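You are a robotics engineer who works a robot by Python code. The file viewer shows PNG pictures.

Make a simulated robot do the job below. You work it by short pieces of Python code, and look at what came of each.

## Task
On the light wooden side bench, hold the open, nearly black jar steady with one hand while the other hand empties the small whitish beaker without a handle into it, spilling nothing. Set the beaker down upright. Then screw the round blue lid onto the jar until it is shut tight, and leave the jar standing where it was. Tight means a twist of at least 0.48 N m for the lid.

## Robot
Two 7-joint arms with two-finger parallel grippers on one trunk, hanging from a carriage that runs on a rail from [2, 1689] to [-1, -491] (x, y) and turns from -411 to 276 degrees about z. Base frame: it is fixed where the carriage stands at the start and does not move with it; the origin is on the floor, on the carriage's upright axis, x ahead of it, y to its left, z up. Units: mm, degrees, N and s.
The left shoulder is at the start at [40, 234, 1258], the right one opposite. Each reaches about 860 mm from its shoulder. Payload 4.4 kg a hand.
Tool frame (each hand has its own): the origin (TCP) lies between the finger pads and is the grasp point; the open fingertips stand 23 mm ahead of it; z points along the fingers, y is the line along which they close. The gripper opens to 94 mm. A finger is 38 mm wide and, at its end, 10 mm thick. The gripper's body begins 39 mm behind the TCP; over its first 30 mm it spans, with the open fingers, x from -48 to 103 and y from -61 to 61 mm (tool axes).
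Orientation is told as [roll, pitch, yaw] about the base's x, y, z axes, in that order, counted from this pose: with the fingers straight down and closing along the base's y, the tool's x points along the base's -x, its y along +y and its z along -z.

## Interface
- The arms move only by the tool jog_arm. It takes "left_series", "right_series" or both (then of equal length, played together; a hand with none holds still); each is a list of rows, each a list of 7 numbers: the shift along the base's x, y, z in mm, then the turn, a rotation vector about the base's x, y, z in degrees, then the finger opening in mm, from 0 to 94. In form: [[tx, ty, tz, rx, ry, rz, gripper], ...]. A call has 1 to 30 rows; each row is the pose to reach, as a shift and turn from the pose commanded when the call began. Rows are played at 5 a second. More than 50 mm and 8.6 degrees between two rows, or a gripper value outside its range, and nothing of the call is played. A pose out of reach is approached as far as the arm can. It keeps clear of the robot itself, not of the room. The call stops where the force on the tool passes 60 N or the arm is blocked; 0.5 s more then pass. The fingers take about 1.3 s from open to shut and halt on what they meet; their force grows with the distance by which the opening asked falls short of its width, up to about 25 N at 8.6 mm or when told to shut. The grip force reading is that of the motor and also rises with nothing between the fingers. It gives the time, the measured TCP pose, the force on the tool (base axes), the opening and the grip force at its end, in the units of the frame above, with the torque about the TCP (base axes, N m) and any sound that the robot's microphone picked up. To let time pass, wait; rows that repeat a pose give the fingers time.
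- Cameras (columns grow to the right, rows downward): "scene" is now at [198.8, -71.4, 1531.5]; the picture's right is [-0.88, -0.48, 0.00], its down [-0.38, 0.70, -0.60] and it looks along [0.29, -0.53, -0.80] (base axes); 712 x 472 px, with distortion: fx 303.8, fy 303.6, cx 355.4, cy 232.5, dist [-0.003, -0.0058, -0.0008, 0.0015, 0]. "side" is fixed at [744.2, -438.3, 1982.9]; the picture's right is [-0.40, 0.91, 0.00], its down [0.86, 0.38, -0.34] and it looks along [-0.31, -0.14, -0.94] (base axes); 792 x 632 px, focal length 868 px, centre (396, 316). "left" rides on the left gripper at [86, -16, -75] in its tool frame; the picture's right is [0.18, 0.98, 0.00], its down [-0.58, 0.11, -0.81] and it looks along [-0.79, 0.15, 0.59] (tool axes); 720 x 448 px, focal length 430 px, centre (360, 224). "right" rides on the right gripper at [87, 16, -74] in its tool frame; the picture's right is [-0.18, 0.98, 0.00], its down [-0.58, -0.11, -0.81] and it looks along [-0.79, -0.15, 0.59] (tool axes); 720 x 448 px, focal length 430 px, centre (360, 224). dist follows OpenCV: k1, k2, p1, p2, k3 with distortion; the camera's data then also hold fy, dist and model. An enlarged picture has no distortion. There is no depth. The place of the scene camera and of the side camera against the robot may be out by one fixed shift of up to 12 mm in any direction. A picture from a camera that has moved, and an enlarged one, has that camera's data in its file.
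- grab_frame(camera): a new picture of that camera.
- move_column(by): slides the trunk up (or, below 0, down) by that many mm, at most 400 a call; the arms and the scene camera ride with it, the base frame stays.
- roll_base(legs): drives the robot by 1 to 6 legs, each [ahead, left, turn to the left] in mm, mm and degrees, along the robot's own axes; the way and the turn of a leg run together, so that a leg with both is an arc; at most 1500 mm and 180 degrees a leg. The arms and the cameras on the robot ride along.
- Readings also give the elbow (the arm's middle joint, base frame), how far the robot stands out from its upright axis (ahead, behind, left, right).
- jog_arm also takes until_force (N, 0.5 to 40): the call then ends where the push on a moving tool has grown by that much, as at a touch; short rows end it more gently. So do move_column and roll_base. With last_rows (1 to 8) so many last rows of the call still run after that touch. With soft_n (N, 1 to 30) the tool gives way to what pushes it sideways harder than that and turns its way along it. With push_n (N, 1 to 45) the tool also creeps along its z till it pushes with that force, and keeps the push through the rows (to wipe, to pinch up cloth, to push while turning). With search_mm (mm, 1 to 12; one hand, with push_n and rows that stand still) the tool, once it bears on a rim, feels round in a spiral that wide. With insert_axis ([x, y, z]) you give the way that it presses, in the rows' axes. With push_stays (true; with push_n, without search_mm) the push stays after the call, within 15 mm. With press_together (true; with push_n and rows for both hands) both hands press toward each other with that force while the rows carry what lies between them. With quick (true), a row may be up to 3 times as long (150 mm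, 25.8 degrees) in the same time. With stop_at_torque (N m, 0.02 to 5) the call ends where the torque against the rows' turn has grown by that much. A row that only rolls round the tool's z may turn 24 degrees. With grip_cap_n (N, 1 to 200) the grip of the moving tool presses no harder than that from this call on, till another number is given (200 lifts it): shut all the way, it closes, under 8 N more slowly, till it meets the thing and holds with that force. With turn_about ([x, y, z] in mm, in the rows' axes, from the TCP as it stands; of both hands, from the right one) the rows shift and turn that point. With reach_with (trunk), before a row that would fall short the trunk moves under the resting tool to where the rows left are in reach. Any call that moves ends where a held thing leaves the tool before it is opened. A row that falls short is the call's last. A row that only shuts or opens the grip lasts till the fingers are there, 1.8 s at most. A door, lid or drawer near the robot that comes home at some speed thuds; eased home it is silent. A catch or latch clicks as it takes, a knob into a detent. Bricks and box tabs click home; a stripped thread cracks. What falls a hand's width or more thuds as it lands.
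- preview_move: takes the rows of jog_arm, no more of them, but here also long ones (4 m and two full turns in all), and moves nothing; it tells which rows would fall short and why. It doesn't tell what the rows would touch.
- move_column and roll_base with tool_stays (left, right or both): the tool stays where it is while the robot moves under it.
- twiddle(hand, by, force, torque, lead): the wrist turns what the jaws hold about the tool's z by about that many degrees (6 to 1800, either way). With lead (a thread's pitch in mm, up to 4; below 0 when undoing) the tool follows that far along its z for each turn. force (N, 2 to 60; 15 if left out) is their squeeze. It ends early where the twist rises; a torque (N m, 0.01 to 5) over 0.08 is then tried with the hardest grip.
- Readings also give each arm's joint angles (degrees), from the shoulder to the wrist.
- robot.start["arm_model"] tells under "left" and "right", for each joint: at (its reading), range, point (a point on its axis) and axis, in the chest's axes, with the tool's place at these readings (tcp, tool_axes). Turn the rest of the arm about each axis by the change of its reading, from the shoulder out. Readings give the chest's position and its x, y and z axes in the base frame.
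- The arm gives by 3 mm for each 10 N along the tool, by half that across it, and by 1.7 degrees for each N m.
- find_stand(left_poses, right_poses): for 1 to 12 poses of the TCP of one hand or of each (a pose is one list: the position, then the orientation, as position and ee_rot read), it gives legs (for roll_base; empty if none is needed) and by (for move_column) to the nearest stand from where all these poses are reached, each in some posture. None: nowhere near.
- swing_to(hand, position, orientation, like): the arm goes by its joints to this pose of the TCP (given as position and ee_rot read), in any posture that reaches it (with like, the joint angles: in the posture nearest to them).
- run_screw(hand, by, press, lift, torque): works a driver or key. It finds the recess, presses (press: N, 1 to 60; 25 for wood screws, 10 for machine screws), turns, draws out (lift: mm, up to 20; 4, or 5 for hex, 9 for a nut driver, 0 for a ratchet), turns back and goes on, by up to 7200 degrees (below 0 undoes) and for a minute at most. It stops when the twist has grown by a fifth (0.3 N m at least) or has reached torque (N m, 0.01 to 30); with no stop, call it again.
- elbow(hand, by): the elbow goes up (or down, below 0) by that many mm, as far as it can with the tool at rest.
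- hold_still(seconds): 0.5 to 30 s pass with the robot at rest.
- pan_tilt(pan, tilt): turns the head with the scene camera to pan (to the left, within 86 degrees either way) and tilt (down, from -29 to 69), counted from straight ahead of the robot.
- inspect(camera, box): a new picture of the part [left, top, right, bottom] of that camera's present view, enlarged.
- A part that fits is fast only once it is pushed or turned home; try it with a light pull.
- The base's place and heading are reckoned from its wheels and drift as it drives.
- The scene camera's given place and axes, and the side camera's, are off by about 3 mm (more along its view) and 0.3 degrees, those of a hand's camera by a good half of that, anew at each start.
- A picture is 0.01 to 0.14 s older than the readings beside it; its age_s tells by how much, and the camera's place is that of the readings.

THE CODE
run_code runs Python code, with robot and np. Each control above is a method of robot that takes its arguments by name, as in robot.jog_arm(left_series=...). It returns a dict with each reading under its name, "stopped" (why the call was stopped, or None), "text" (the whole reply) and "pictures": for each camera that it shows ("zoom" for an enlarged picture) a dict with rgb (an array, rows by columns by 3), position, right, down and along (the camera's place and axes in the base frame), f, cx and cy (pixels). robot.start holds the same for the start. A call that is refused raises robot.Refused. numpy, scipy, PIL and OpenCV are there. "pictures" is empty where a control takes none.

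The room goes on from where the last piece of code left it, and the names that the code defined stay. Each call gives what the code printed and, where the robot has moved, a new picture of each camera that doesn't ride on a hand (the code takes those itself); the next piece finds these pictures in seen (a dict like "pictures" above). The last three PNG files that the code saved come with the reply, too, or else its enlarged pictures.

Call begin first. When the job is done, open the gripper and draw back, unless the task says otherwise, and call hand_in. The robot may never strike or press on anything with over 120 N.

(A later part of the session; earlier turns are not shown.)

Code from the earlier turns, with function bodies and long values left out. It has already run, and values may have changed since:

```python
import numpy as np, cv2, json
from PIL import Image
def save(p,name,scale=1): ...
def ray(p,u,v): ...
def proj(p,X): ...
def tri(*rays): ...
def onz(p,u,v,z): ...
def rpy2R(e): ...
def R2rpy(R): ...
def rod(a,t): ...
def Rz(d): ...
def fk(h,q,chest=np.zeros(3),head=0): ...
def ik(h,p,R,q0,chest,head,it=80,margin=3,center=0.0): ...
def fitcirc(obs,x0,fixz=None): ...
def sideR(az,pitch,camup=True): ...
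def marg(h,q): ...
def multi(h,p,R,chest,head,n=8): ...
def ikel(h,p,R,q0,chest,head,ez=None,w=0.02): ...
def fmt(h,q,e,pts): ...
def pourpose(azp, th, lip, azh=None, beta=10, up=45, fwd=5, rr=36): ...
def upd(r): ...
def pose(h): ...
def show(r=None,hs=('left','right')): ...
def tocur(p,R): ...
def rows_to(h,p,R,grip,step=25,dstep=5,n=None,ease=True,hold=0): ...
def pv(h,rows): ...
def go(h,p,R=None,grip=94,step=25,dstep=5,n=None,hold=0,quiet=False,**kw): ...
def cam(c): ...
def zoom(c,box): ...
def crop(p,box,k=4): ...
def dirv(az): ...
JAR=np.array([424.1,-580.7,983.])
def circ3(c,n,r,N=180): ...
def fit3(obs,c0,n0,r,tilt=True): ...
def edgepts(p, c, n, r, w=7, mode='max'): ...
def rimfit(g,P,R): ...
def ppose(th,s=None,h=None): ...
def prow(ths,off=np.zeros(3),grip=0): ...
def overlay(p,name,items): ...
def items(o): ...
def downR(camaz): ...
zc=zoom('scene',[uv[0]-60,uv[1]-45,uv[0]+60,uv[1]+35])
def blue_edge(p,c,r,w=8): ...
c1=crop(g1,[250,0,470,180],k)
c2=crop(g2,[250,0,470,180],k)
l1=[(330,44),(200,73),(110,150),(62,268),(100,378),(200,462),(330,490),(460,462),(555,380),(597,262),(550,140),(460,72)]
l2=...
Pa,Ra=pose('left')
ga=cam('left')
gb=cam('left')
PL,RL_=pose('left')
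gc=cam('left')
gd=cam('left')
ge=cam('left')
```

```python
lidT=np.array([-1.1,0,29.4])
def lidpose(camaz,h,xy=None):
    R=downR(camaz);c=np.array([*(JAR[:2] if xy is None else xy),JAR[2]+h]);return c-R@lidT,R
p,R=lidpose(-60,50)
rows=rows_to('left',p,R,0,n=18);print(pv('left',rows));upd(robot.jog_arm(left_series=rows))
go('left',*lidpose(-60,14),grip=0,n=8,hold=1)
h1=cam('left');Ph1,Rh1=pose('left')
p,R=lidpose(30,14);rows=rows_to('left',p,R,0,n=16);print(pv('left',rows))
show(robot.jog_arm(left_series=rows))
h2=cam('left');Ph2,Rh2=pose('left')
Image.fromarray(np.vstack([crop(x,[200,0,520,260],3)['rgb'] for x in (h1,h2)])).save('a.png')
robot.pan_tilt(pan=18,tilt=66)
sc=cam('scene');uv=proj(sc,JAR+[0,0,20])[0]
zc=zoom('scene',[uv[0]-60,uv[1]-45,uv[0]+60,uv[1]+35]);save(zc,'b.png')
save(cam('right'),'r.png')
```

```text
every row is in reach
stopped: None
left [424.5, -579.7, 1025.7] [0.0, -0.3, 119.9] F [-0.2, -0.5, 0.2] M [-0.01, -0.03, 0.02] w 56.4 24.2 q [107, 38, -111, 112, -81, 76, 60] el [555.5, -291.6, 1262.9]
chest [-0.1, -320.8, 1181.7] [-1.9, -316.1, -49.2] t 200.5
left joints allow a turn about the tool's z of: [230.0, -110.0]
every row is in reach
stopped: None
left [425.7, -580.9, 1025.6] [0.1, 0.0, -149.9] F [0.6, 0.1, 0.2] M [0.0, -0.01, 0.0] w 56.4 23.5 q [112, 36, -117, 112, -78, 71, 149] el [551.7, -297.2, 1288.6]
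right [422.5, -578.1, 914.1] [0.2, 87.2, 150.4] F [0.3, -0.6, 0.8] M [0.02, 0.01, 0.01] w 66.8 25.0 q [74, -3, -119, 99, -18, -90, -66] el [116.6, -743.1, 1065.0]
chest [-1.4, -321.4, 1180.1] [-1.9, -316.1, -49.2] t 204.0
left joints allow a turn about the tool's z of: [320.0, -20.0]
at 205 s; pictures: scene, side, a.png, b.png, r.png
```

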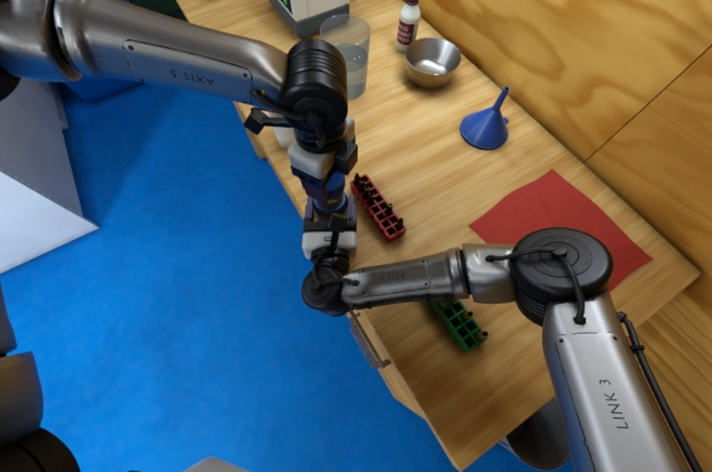

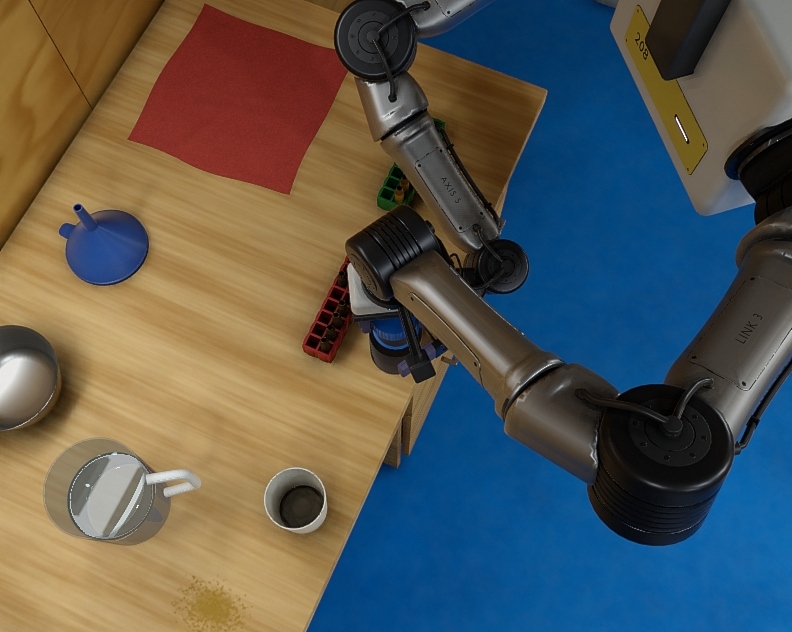

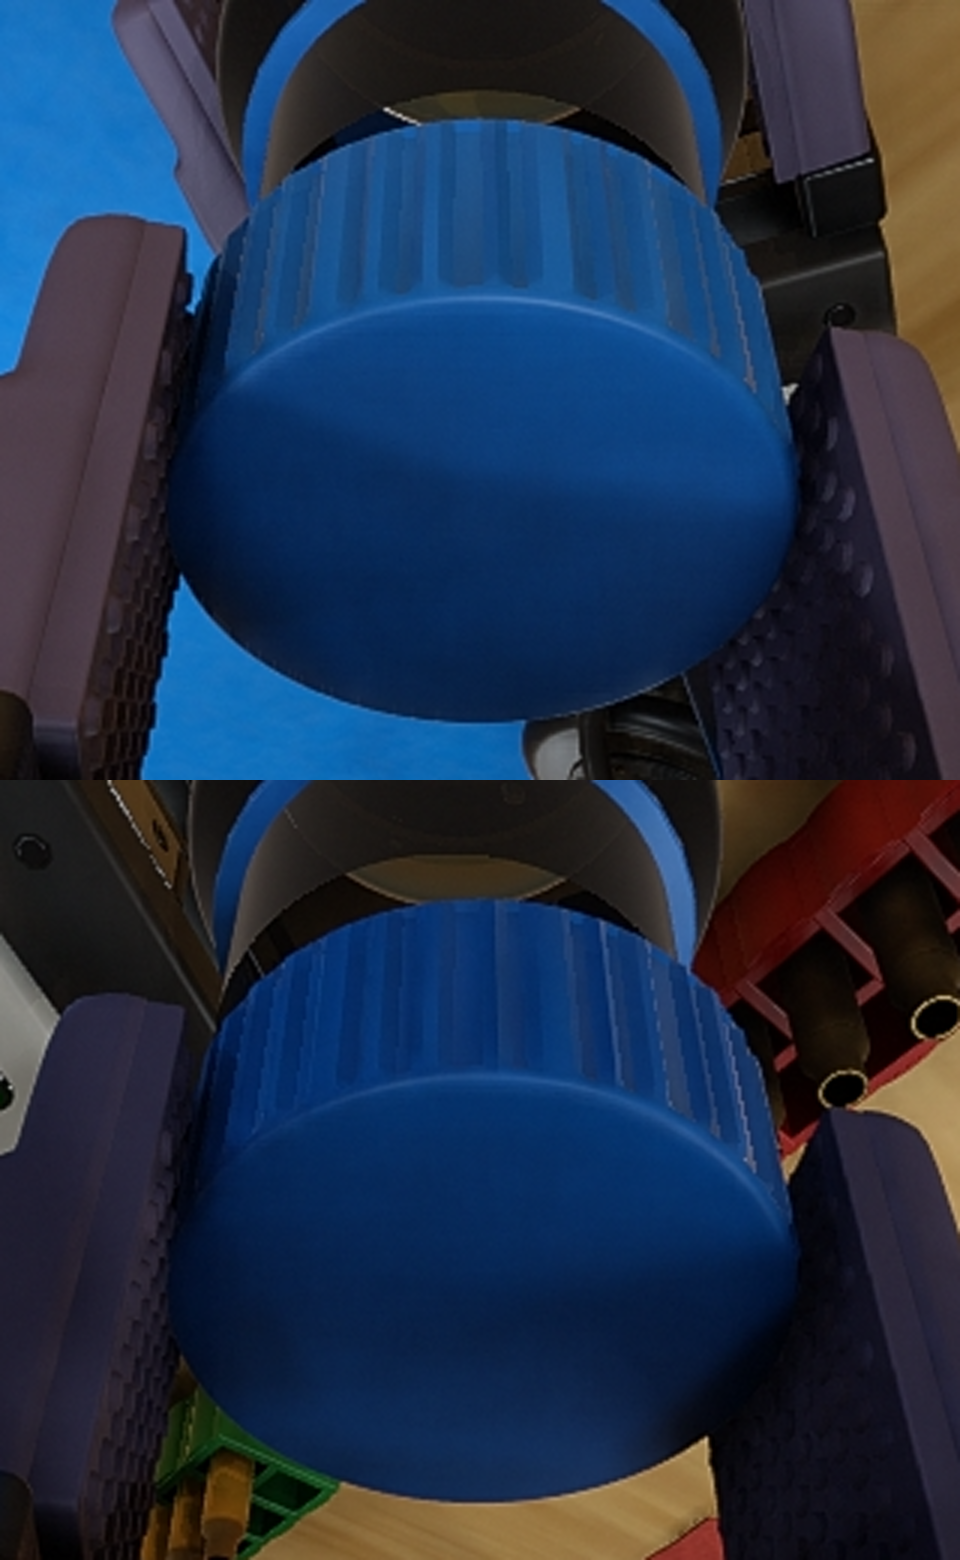

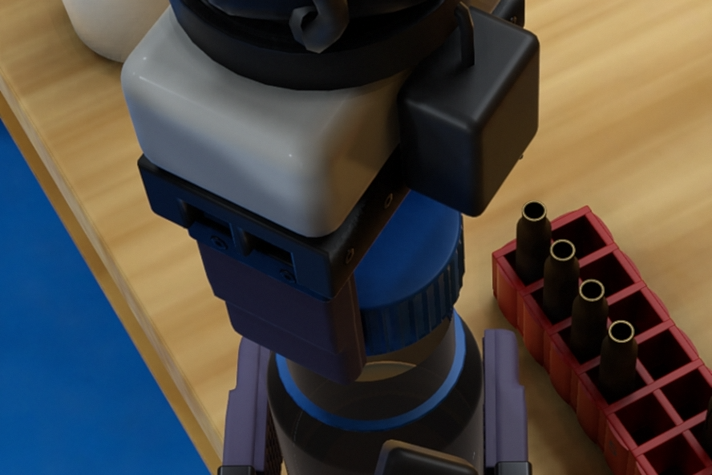

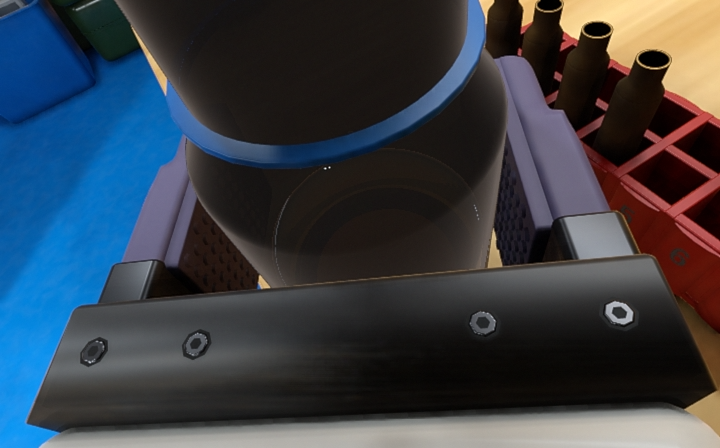

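```python
JL=np.array([423.5,-578.3])
p,R=lidpose(30,5,JL)
go('left',p,R,grip=0,n=6,hold=2)
h3=cam('left')
def ringmid(g,v=55):
    im=np.asarray(g['rgb']).astype(float);row=im[v-1:v+2].mean(0)
    return row
c3=crop(h3,[220,0,500,150],4);save(c3,'a.png')
```

```text
stopped: None
left [425.2, -578.2, 1018.5] [0.1, 0.0, -149.9] F [0.7, 0.2, -0.4] M [-0.05, 0.01, 0.02] w 56.4 23.6 q [112, 37, -117, 113, -79, 71, 150] el [549.3, -292.4, 1280.4]
chest [-1.4, -321.4, 1180.1] [-1.9, -316.1, -49.2] t 206.8
left joints allow a turn about the tool's z of: [320.0, -20.0]
at 207 s; pictures: scene, side, a.png
```

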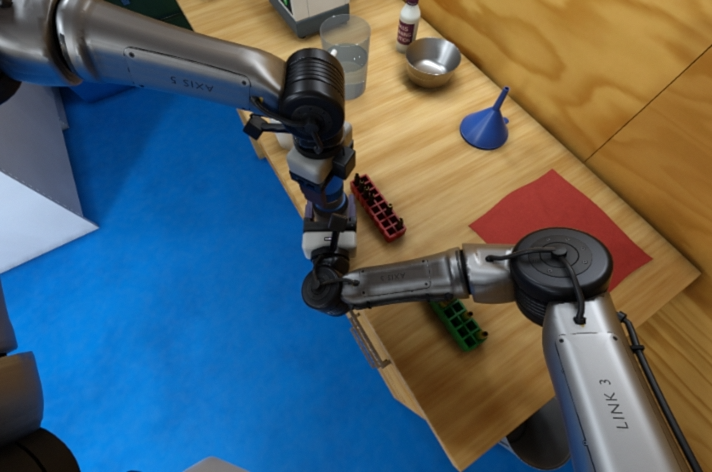

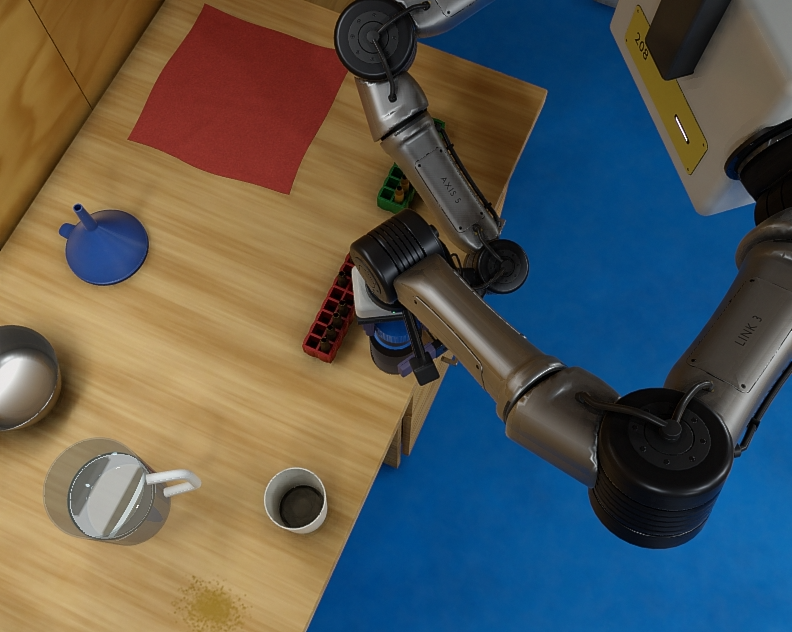

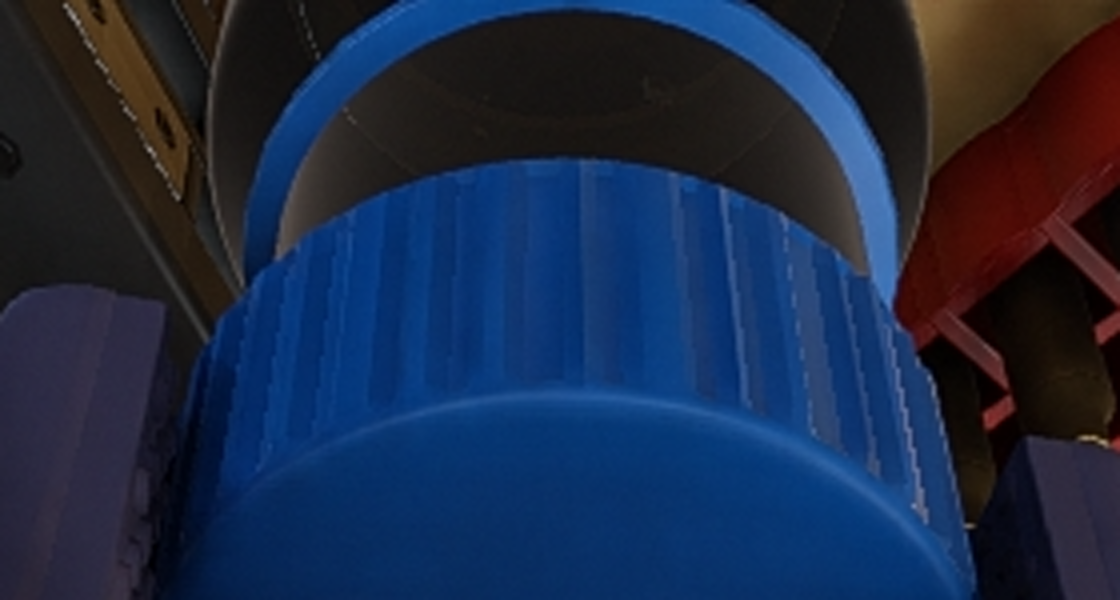

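```python
upd(robot.hold_still(seconds=1.5));show(None)
rows=[[-0.4,0,-1.0*i,0,0,0,0] for i in range(1,27)]
show(robot.jog_arm(left_series=rows,until_force=3))
show(robot.hold_still(seconds=1.5))
h4=cam('left');save(crop(h4,[220,0,500,150],4),'a.png')
save(cam('right'),'r.png')
save(zoom('scene',[uv[0]-60,uv[1]-45,uv[0]+60,uv[1]+35]),'b.png')
```

```text
left [425.2, -578.3, 1018.6] [0.1, 0.0, -149.9] F [-0.2, -0.2, 0.0] M [0.01, -0.04, 0.01] w 56.4 23.8 q [112, 37, -117, 113, -79, 71, 150] el [549.3, -292.4, 1280.4]
right [422.5, -578.1, 914.1] [0.5, 87.1, 150.5] F [0.0, -0.3, 1.7] M [-0.01, 0.02, 0.01] w 66.8 24.7 q [74, -3, -119, 99, -18, -90, -66] el [116.6, -743.1, 1065.0]
chest [-1.4, -321.4, 1180.1] [-1.9, -316.1, -49.2] t 208.3
stopped: stopped in row 8 (left hand): the force on the tool changed by as much as was asked; the commanded pose now lies on the row's line, as far along as the tool got
left [423.7, -578.5, 1012.4] [0.1, 0.0, -149.9] F [0.4, 0.0, 0.3] M [0.0, 0.01, 0.0] w 56.4 24.2 q [111, 36, -117, 113, -80, 70, 150] el [553.2, -297.8, 1279.1]
right [422.5, -578.1, 914.1] [0.5, 87.1, 150.5] F [-0.5, 0.0, 0.3] M [0.05, 0.0, 0.01] w 66.8 24.5 q [74, -3, -119, 99, -18, -90, -66] el [116.6, -743.1, 1065.0]
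chest [-1.3, -321.4, 1180.0] [-1.9, -316.1, -49.2] t 210.5
left joints allow a turn about the tool's z of: [320.0, -20.0] | stopped in row 8 (left hand): the force on the tool changed by as much as was asked; the commanded pose now lies on the row's line, as far along as the tool got
stopped: None
left [423.6, -578.5, 1012.4] [0.1, 0.0, -149.9] F [-0.4, -0.2, 0.7] M [-0.01, 0.02, 0.02] w 56.4 23.8 q [111, 36, -117, 113, -80, 70, 150] el [553.2, -297.8, 1279.1]
right [422.5, -578.1, 914.1] [0.5, 87.1, 150.5] F [-0.4, 0.0, 0.2] M [0.0, -0.01, 0.02] w 66.8 24.1 q [74, -3, -119, 99, -18, -90, -66] el [116.6, -743.1, 1065.0]
chest [-1.4, -321.4, 1180.1] [-1.9, -316.1, -49.2] t 212.0
at 212 s; pictures: scene, side, a.png, r.png, b.png
```

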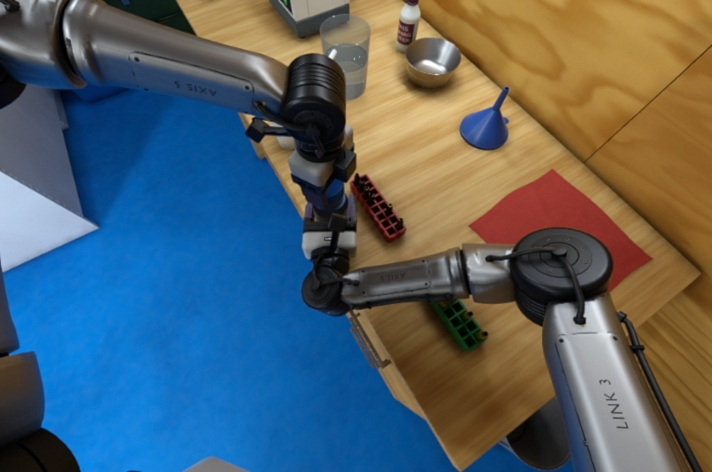

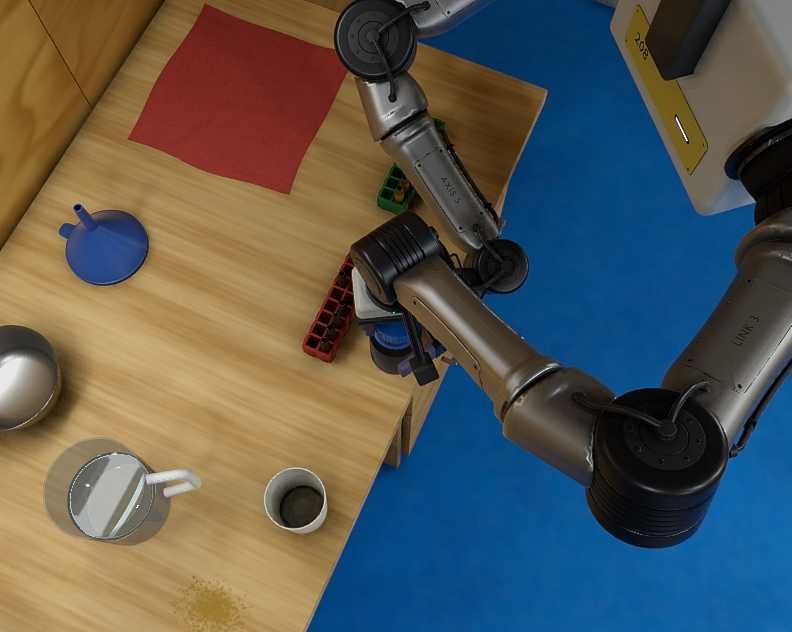

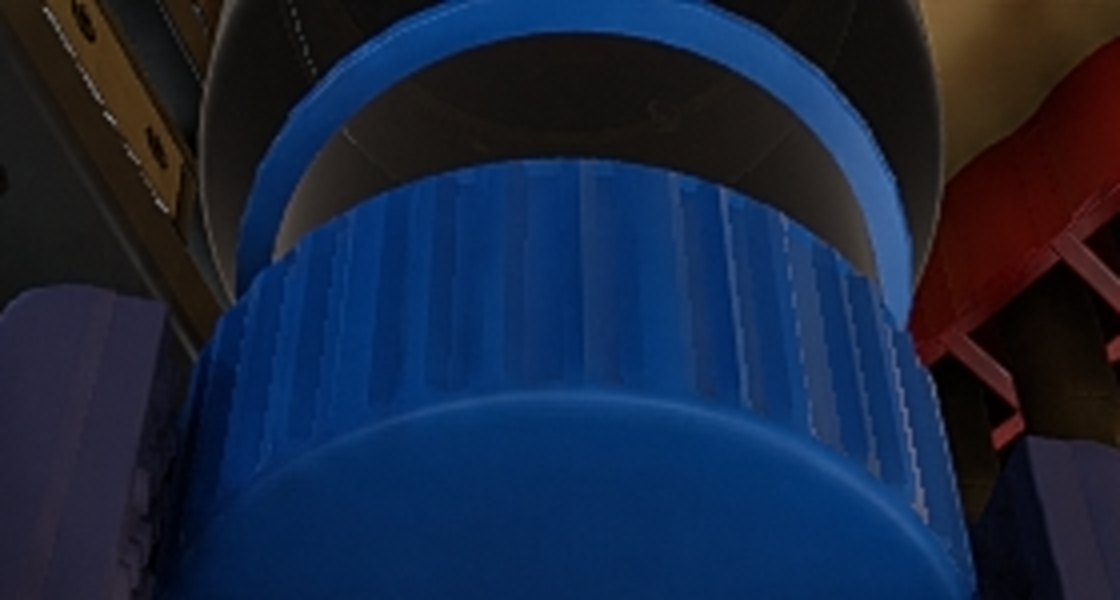

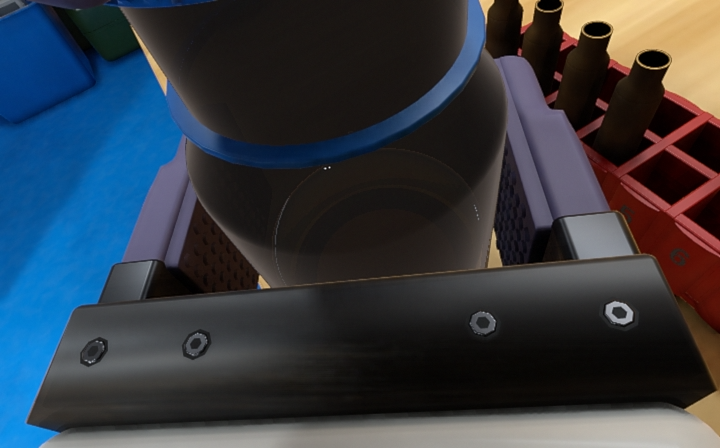

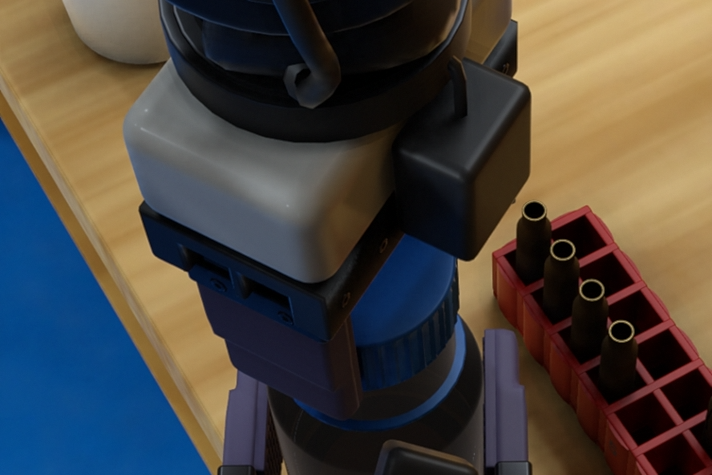

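```python
show(robot.jog_arm(left_series=[[0.7,0,1.5,0,0,0,0],[1.4,0,2,0,0,0,0],[1.4,0,2,0,0,0,0]]),('left',))
rows=[[0,0,-1.0*i,0,0,0,0] for i in range(1,23)]
show(robot.jog_arm(left_series=rows,until_force=3),('left',))
show(robot.hold_still(seconds=1.5))
h5=cam('left');save(crop(h5,[220,0,500,150],4),'a.png')
save(cam('right'),'r.png')
```

```text
stopped: None
left [424.4, -578.5, 1013.9] [0.1, 0.0, -149.9] F [0.5, 0.2, -0.7] M [0.0, 0.0, 0.02] w 56.4 24.1 q [111, 36, -117, 113, -80, 70, 150] el [550.3, -295.3, 1278.3]
chest [-1.4, -321.4, 1180.1] [-1.9, -316.1, -49.2] t 212.7
left joints allow a turn about the tool's z of: [320.0, -20.0]
stopped: stopped in row 5 (left hand): the force on the tool changed by as much as was asked; the commanded pose now lies on the row's line, as far along as the tool got
left [424.7, -577.7, 1012.8] [0.1, 0.0, -149.9] F [1.2, 0.1, 0.2] M [0.0, -0.01, 0.01] w 56.4 23.1 q [111, 36, -117, 113, -80, 70, 150] el [550.3, -295.3, 1278.3]
chest [-1.3, -321.4, 1180.0] [-1.9, -316.1, -49.2] t 214.2
left joints allow a turn about the tool's z of: [320.0, -20.0] | stopped in row 5 (left hand): the force on the tool changed by as much as was asked; the commanded pose now lies on the row's line, as far along as the tool got
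stopped: None
left [424.7, -577.8, 1012.8] [0.1, 0.0, -149.9] F [0.2, 0.7, 1.1] M [-0.01, 0.01, -0.02] w 56.4 24.1 q [111, 36, -117, 113, -80, 70, 150] el [550.3, -295.3, 1278.3]
right [422.5, -578.1, 914.1] [0.4, 87.1, 150.5] F [-0.5, 0.3, 0.1] M [-0.01, -0.01, -0.03] w 66.8 24.5 q [74, -3, -119, 99, -18, -90, -66] el [116.6, -743.1, 1065.0]
chest [-1.3, -321.4, 1180.1] [-1.9, -316.1, -49.2] t 215.8
at 216 s; pictures: scene, side, a.png, r.png
```

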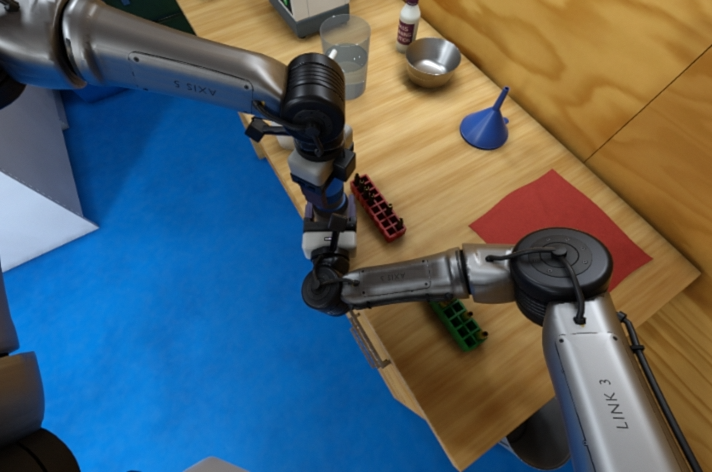

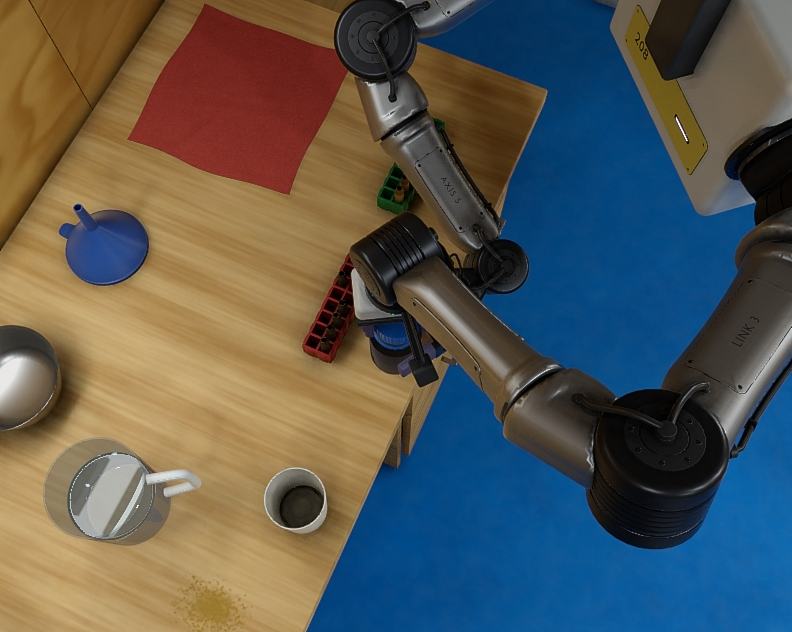

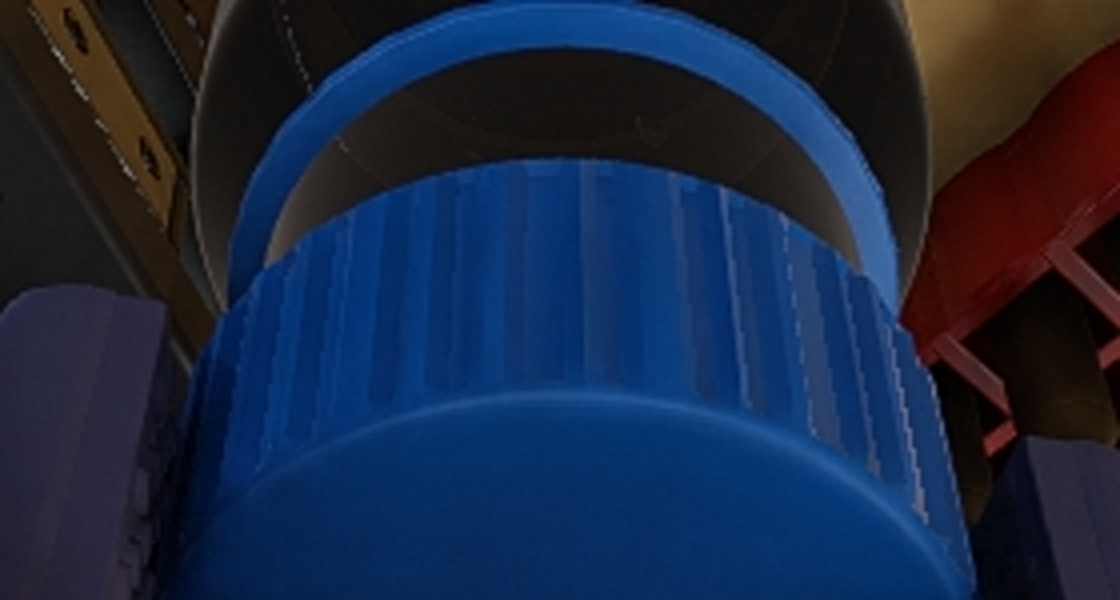

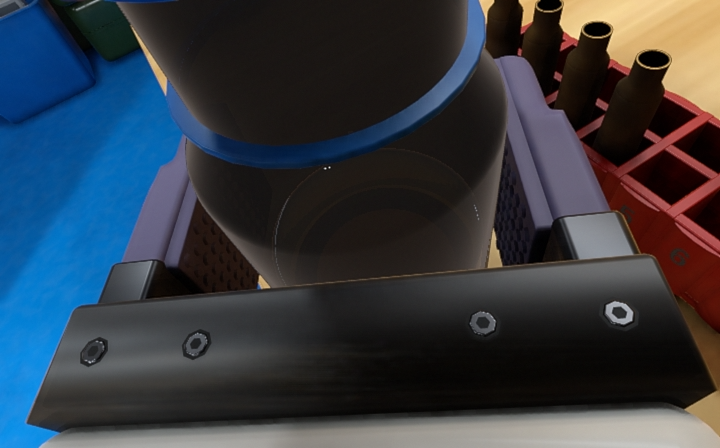

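```python
r=robot.jog_arm(left_series=[[0,0,0,0,0,0,0]]*5,push_n=8,search_mm=3)
show(r)
h6=cam('left');save(crop(h6,[220,0,500,260],3),'a.png')
save(cam('right'),'r.png')
save(zoom('scene',[uv[0]-60,uv[1]-45,uv[0]+60,uv[1]+35]),'b.png')
```

```text
stopped: stopped in row 5 (left hand): it sank and bears again, or is held from two sides; the commanded pose is now the measured one
left [423.7, -580.8, 995.8] [-0.5, 0.4, -150.1] F [-0.3, -0.2, -0.3] M [0.02, -0.03, 0.03] w 56.4 23.7 q [109, 36, -118, 112, -81, 70, 150] el [554.5, -304.1, 1268.9]
right [422.8, -578.4, 914.3] [1.0, 87.2, 151.1] F [0.4, -1.2, 0.1] M [-0.03, 0.01, -0.02] w 66.9 24.8 q [74, -3, -119, 99, -18, -90, -66] el [116.6, -743.1, 1065.0]
chest [-1.3, -321.5, 1179.9] [-1.9, -316.1, -49.2] t 222.1
left joints allow a turn about the tool's z of: [320.0, -20.0] | the left tool went since the first touch: [-0.7, -2.3, -17.1] | stopped in row 5 (left hand): it sank and bears again, or is held from two sides; the commanded pose is now the measured one
at 222 s; pictures: scene, side, a.png, r.png, b.png
```

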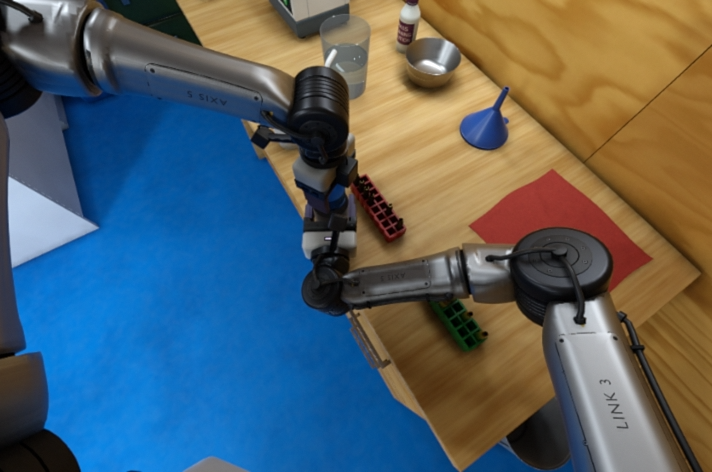

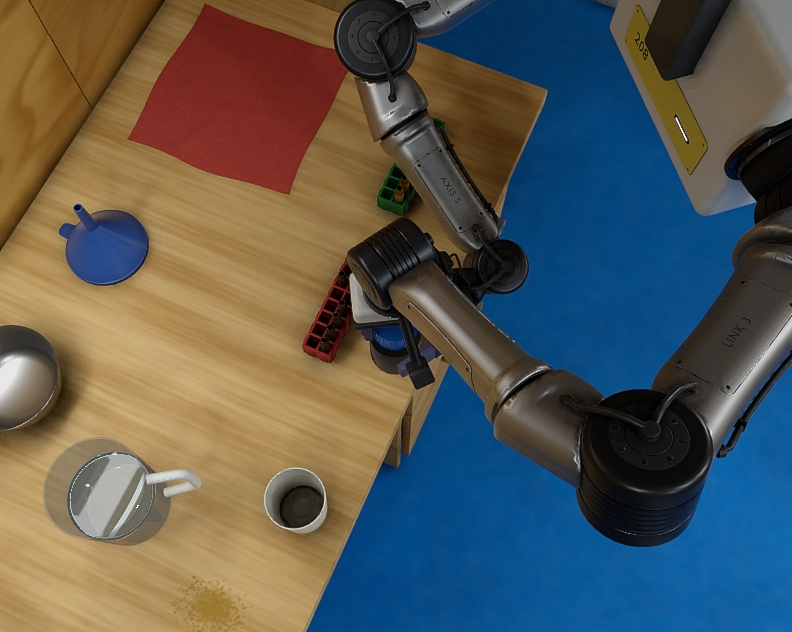

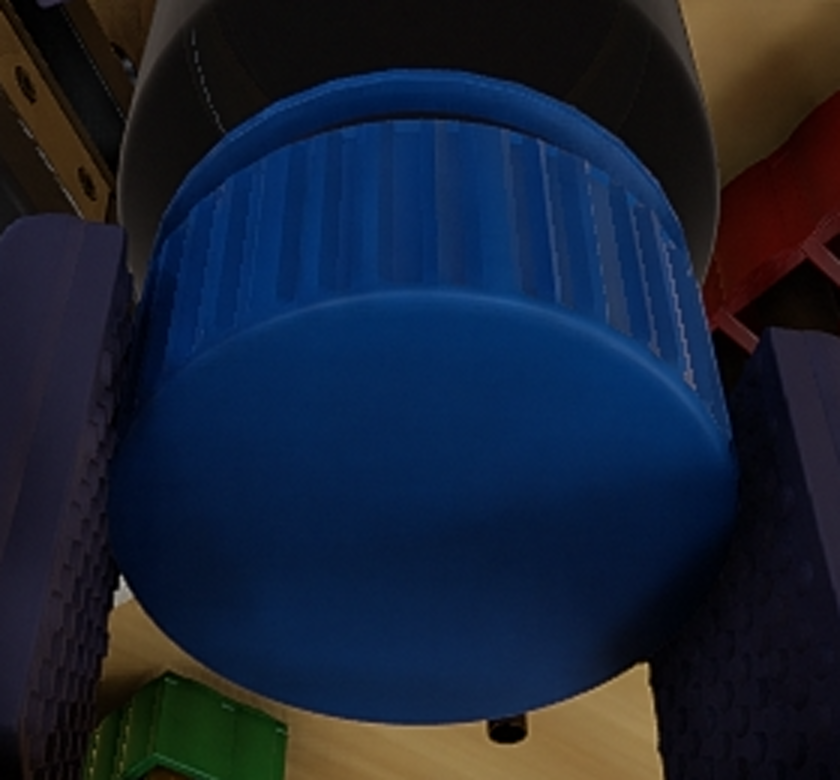

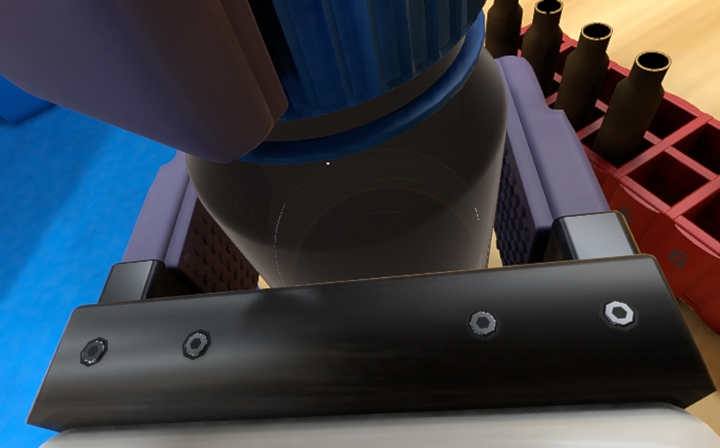

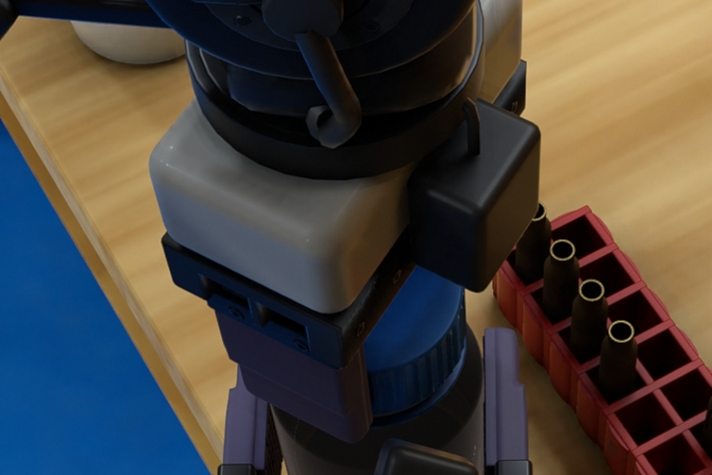

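```python
def turn(deg,per=5,push=5,tq=0.25,shift=(0,0,0),lean=True):
    n=int(np.ceil(abs(deg)/per));rows=[[*(np.array(shift)*i/n).tolist(),0,0,-deg*i/n,0] for i in range(1,n+1)]
    rows+= [rows[-1]]*min(3,30-n)
    kw={}
    if push: kw['push_n']=push
    if tq: kw['stop_at_torque']=tq
    r=robot.jog_arm(left_series=rows,**kw);show(r);return r
r=turn(60)
save(cam('right'),'r.png');save(cam('left'),'l.png')
```

```text
stopped: None
left [423.2, -581.3, 993.7] [-0.5, 0.2, 150.3] F [-0.5, 2.6, 4.7] M [-0.16, 0.17, 0.03] w 56.4 24.3 q [106, 37, -114, 113, -84, 73, 92] el [556.4, -299.1, 1251.4]
right [422.8, -579.6, 914.6] [-6.7, 87.2, 143.1] F [-1.1, -1.5, 0.5] M [0.21, -0.17, -0.06] w 66.9 25.1 q [74, -3, -118, 99, -19, -90, -66] el [116.6, -743.1, 1065.0]
chest [-1.2, -321.6, 1180.1] [-1.9, -316.1, -49.2] t 225.2
left joints allow a turn about the tool's z of: [260.0, -80.0]
at 225 s; pictures: scene, side, r.png, l.png
```

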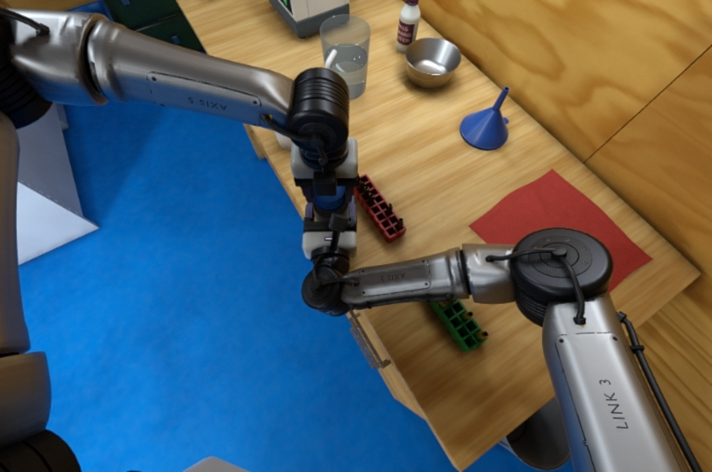

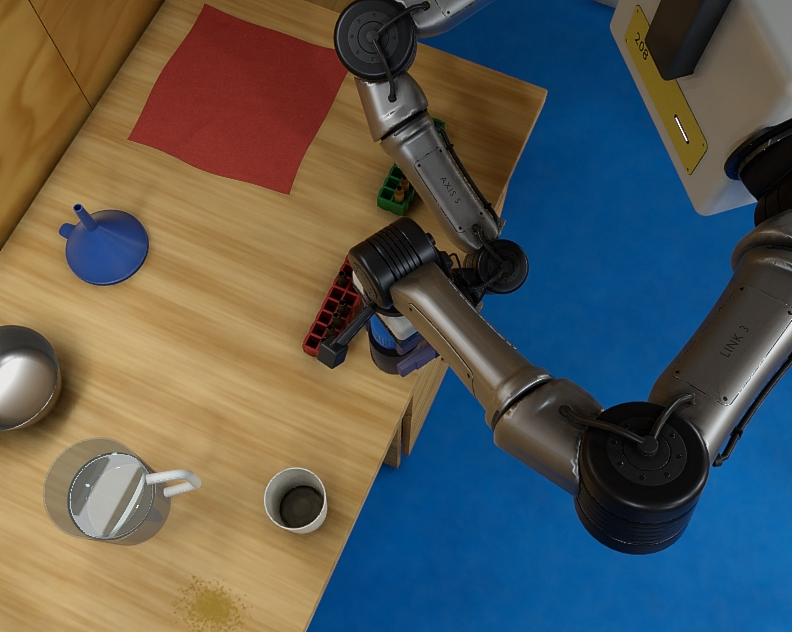

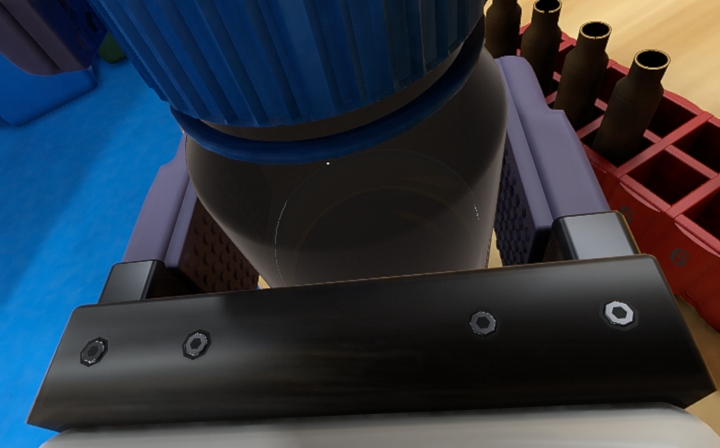

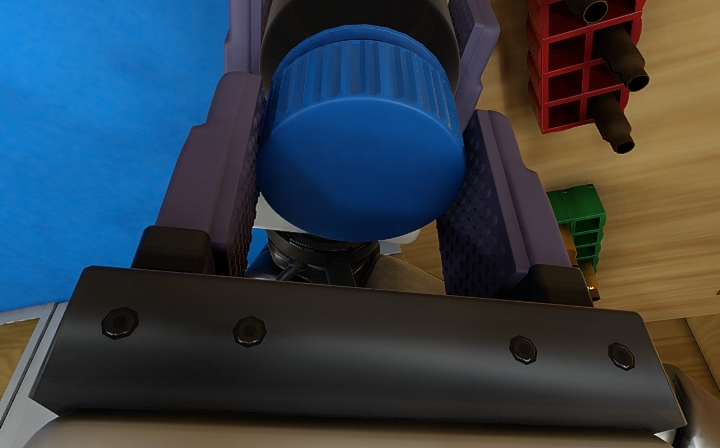

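```python
show(robot.jog_arm(left_series=[[0,0,0,0,0,0,w] for w in (52,58,64,70,70,70)]))
go('left',[423.8,-580.2,994],downR(-60),grip=70,n=7,hold=1)
k1=cam('left');Pk1,Rk1=pose('left')
go('left',[423.8,-580.2,994],downR(30),grip=70,n=16,hold=1)
k2=cam('left');Pk2,Rk2=pose('left')
Image.fromarray(np.vstack([crop(x,[220,0,500,260],3)['rgb'] for x in (k1,k2)])).save('a.png')
save(cam('right'),'r.png')
```

```text
stopped: None
left [423.4, -581.4, 993.9] [-0.3, 0.2, 150.2] F [-0.1, 0.2, 0.0] M [0.0, -0.01, -0.01] w 70.2 0.1 q [106, 37, -114, 113, -84, 73, 91] el [556.4, -299.1, 1251.4]
right [423.5, -578.3, 914.5] [0.6, 87.2, 150.5] F [0.8, 0.3, 0.5] M [-0.01, -0.07, 0.0] w 66.9 24.8 q [74, -3, -119, 99, -19, -90, -66] el [116.6, -743.1, 1065.0]
chest [-1.3, -321.4, 1180.1] [-1.9, -316.1, -49.2] t 227.8
left joints allow a turn about the tool's z of: [260.0, -80.0]
stopped: None
left [424.6, -579.4, 994.1] [-0.5, 0.2, 119.7] F [-1.2, 0.4, 0.1] M [0.02, 0.0, -0.01] w 70.2 0.1 q [104, 38, -112, 113, -85, 74, 61] el [558.9, -297.3, 1245.2]
chest [-1.3, -321.4, 1180.1] [-1.9, -316.1, -49.2] t 229.7
left joints allow a turn about the tool's z of: [230.0, -110.0]
stopped: None
left [424.6, -580.2, 993.6] [0.3, 0.2, -150.0] F [-0.1, -0.2, 0.9] M [0.02, 0.01, -0.01] w 70.2 0.1 q [106, 37, -115, 113, -84, 71, 151] el [557.7, -299.2, 1258.7]
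chest [-0.1, -321.9, 1181.2] [-1.9, -316.1, -49.2] t 233.1
left joints allow a turn about the tool's z of: [320.0, -20.0]
at 233 s; pictures: scene, side, a.png, r.png
```

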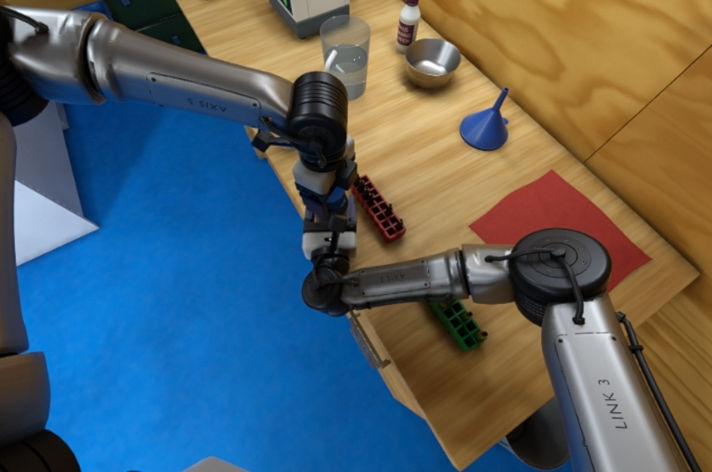

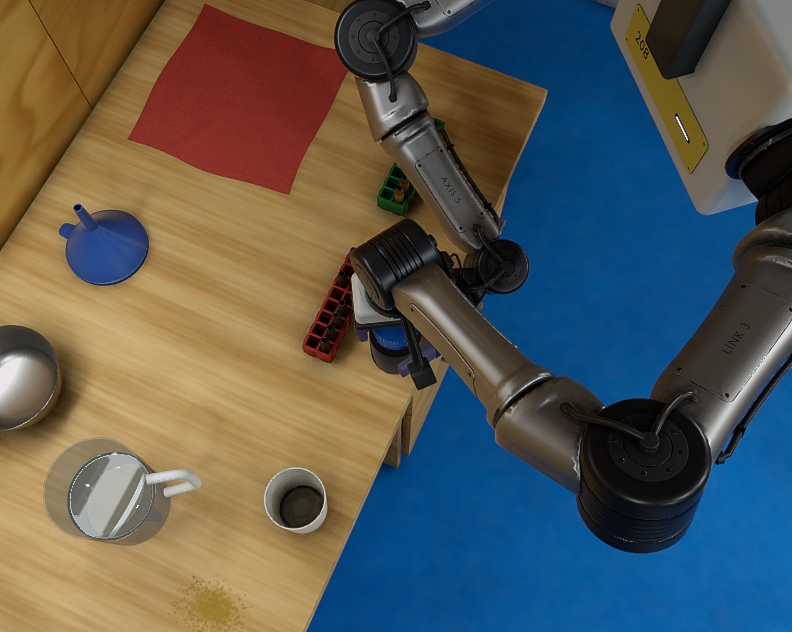

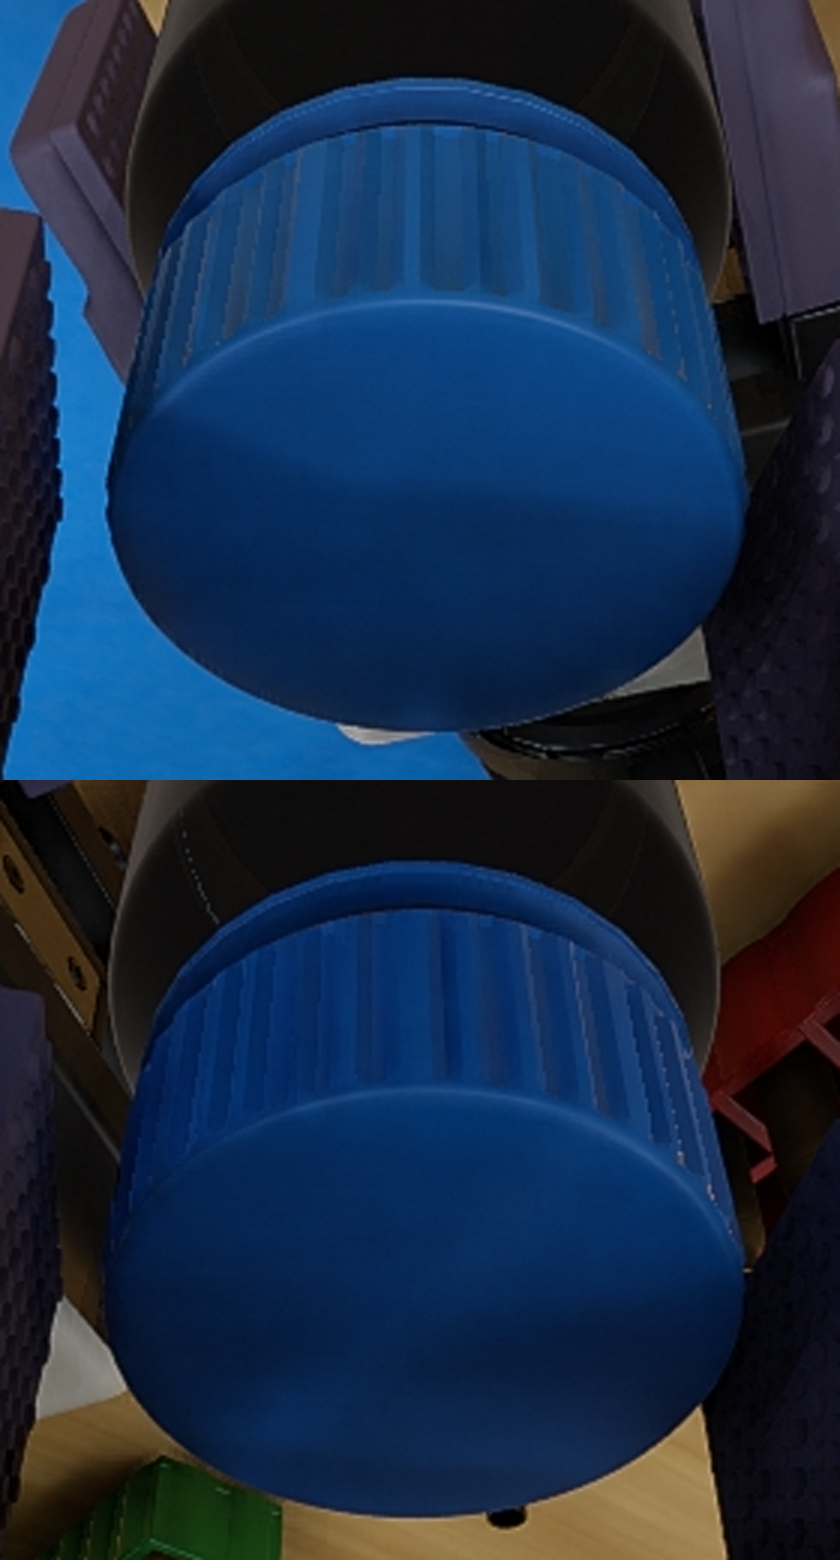

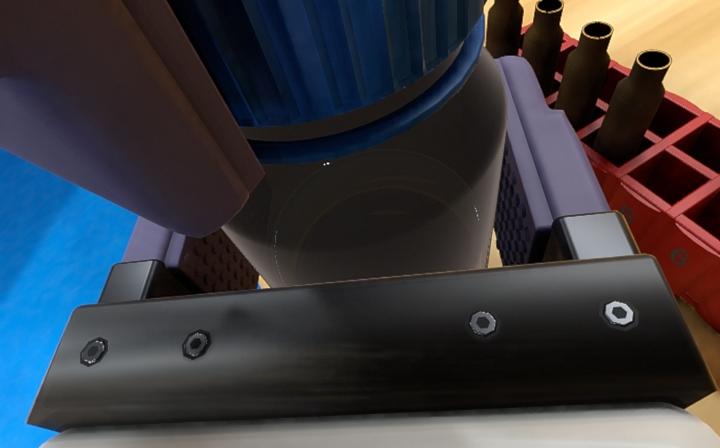

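```python
upd(robot.jog_arm(left_series=[[0,0,0,-0.2,-0.1,0,w] for w in (64,60,57,53,48)]))
show(robot.jog_arm(left_series=[[0,0,0,0,0,0,0]]*4))
r=turn(85,per=4,push=4,tq=0.25)
if not r['stopped']: r=turn(85,per=4,push=4,tq=0.25)
save(cam('right'),'r.png');save(cam('left'),'l.png')
```

```text
stopped: None
left [424.6, -580.2, 993.6] [0.3, 0.1, -150.1] F [0.0, -0.4, 0.0] M [-0.02, 0.0, 0.01] w 57.1 23.5 q [106, 37, -115, 113, -84, 71, 151] el [557.7, -299.2, 1258.7]
right [423.4, -578.2, 914.5] [0.6, 87.3, 150.6] F [-0.4, 0.9, 1.6] M [-0.02, -0.04, -0.03] w 66.9 24.7 q [74, -3, -119, 99, -19, -90, -66] el [115.0, -742.1, 1065.9]
chest [-0.1, -321.9, 1181.2] [-1.9, -316.1, -49.2] t 235.4
left joints allow a turn about the tool's z of: [320.0, -20.0]
stopped: None
left [424.0, -578.7, 992.3] [0.8, -0.2, 125.1] F [-0.4, 1.5, 5.8] M [-0.04, 0.03, 0.03] w 57.1 23.5 q [102, 38, -110, 113, -85, 74, 66] el [558.6, -293.6, 1235.0]
right [423.5, -578.5, 914.5] [-2.2, 87.2, 147.7] F [-0.5, -0.2, 0.5] M [0.05, -0.07, -0.08] w 66.9 25.1 q [74, -3, -119, 98, -19, -90, -66] el [115.0, -742.1, 1065.9]
chest [-0.0, -321.9, 1181.2] [-1.9, -316.1, -49.2] t 240.6
left joints allow a turn about the tool's z of: [230.0, -100.0]
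stopped: None
left [423.6, -580.0, 989.7] [0.8, 0.1, 39.9] F [1.7, 1.6, 6.3] M [0.26, 0.4, -0.01] w 57.1 23.7 q [99, 39, -106, 112, -87, 78, -19] el [563.2, -291.1, 1220.5]
right [423.2, -578.4, 914.3] [-2.0, 87.5, 148.1] F [-2.5, -1.7, 0.4] M [-0.04, -0.42, -0.05] w 66.9 23.8 q [74, -3, -119, 98, -19, -90, -66] el [116.8, -744.5, 1064.8]
chest [-0.0, -321.8, 1181.2] [-1.9, -316.1, -49.2] t 245.9
left joints allow a turn about the tool's z of: [150.0, -190.0]
at 246 s; pictures: scene, side, r.png, l.png
```

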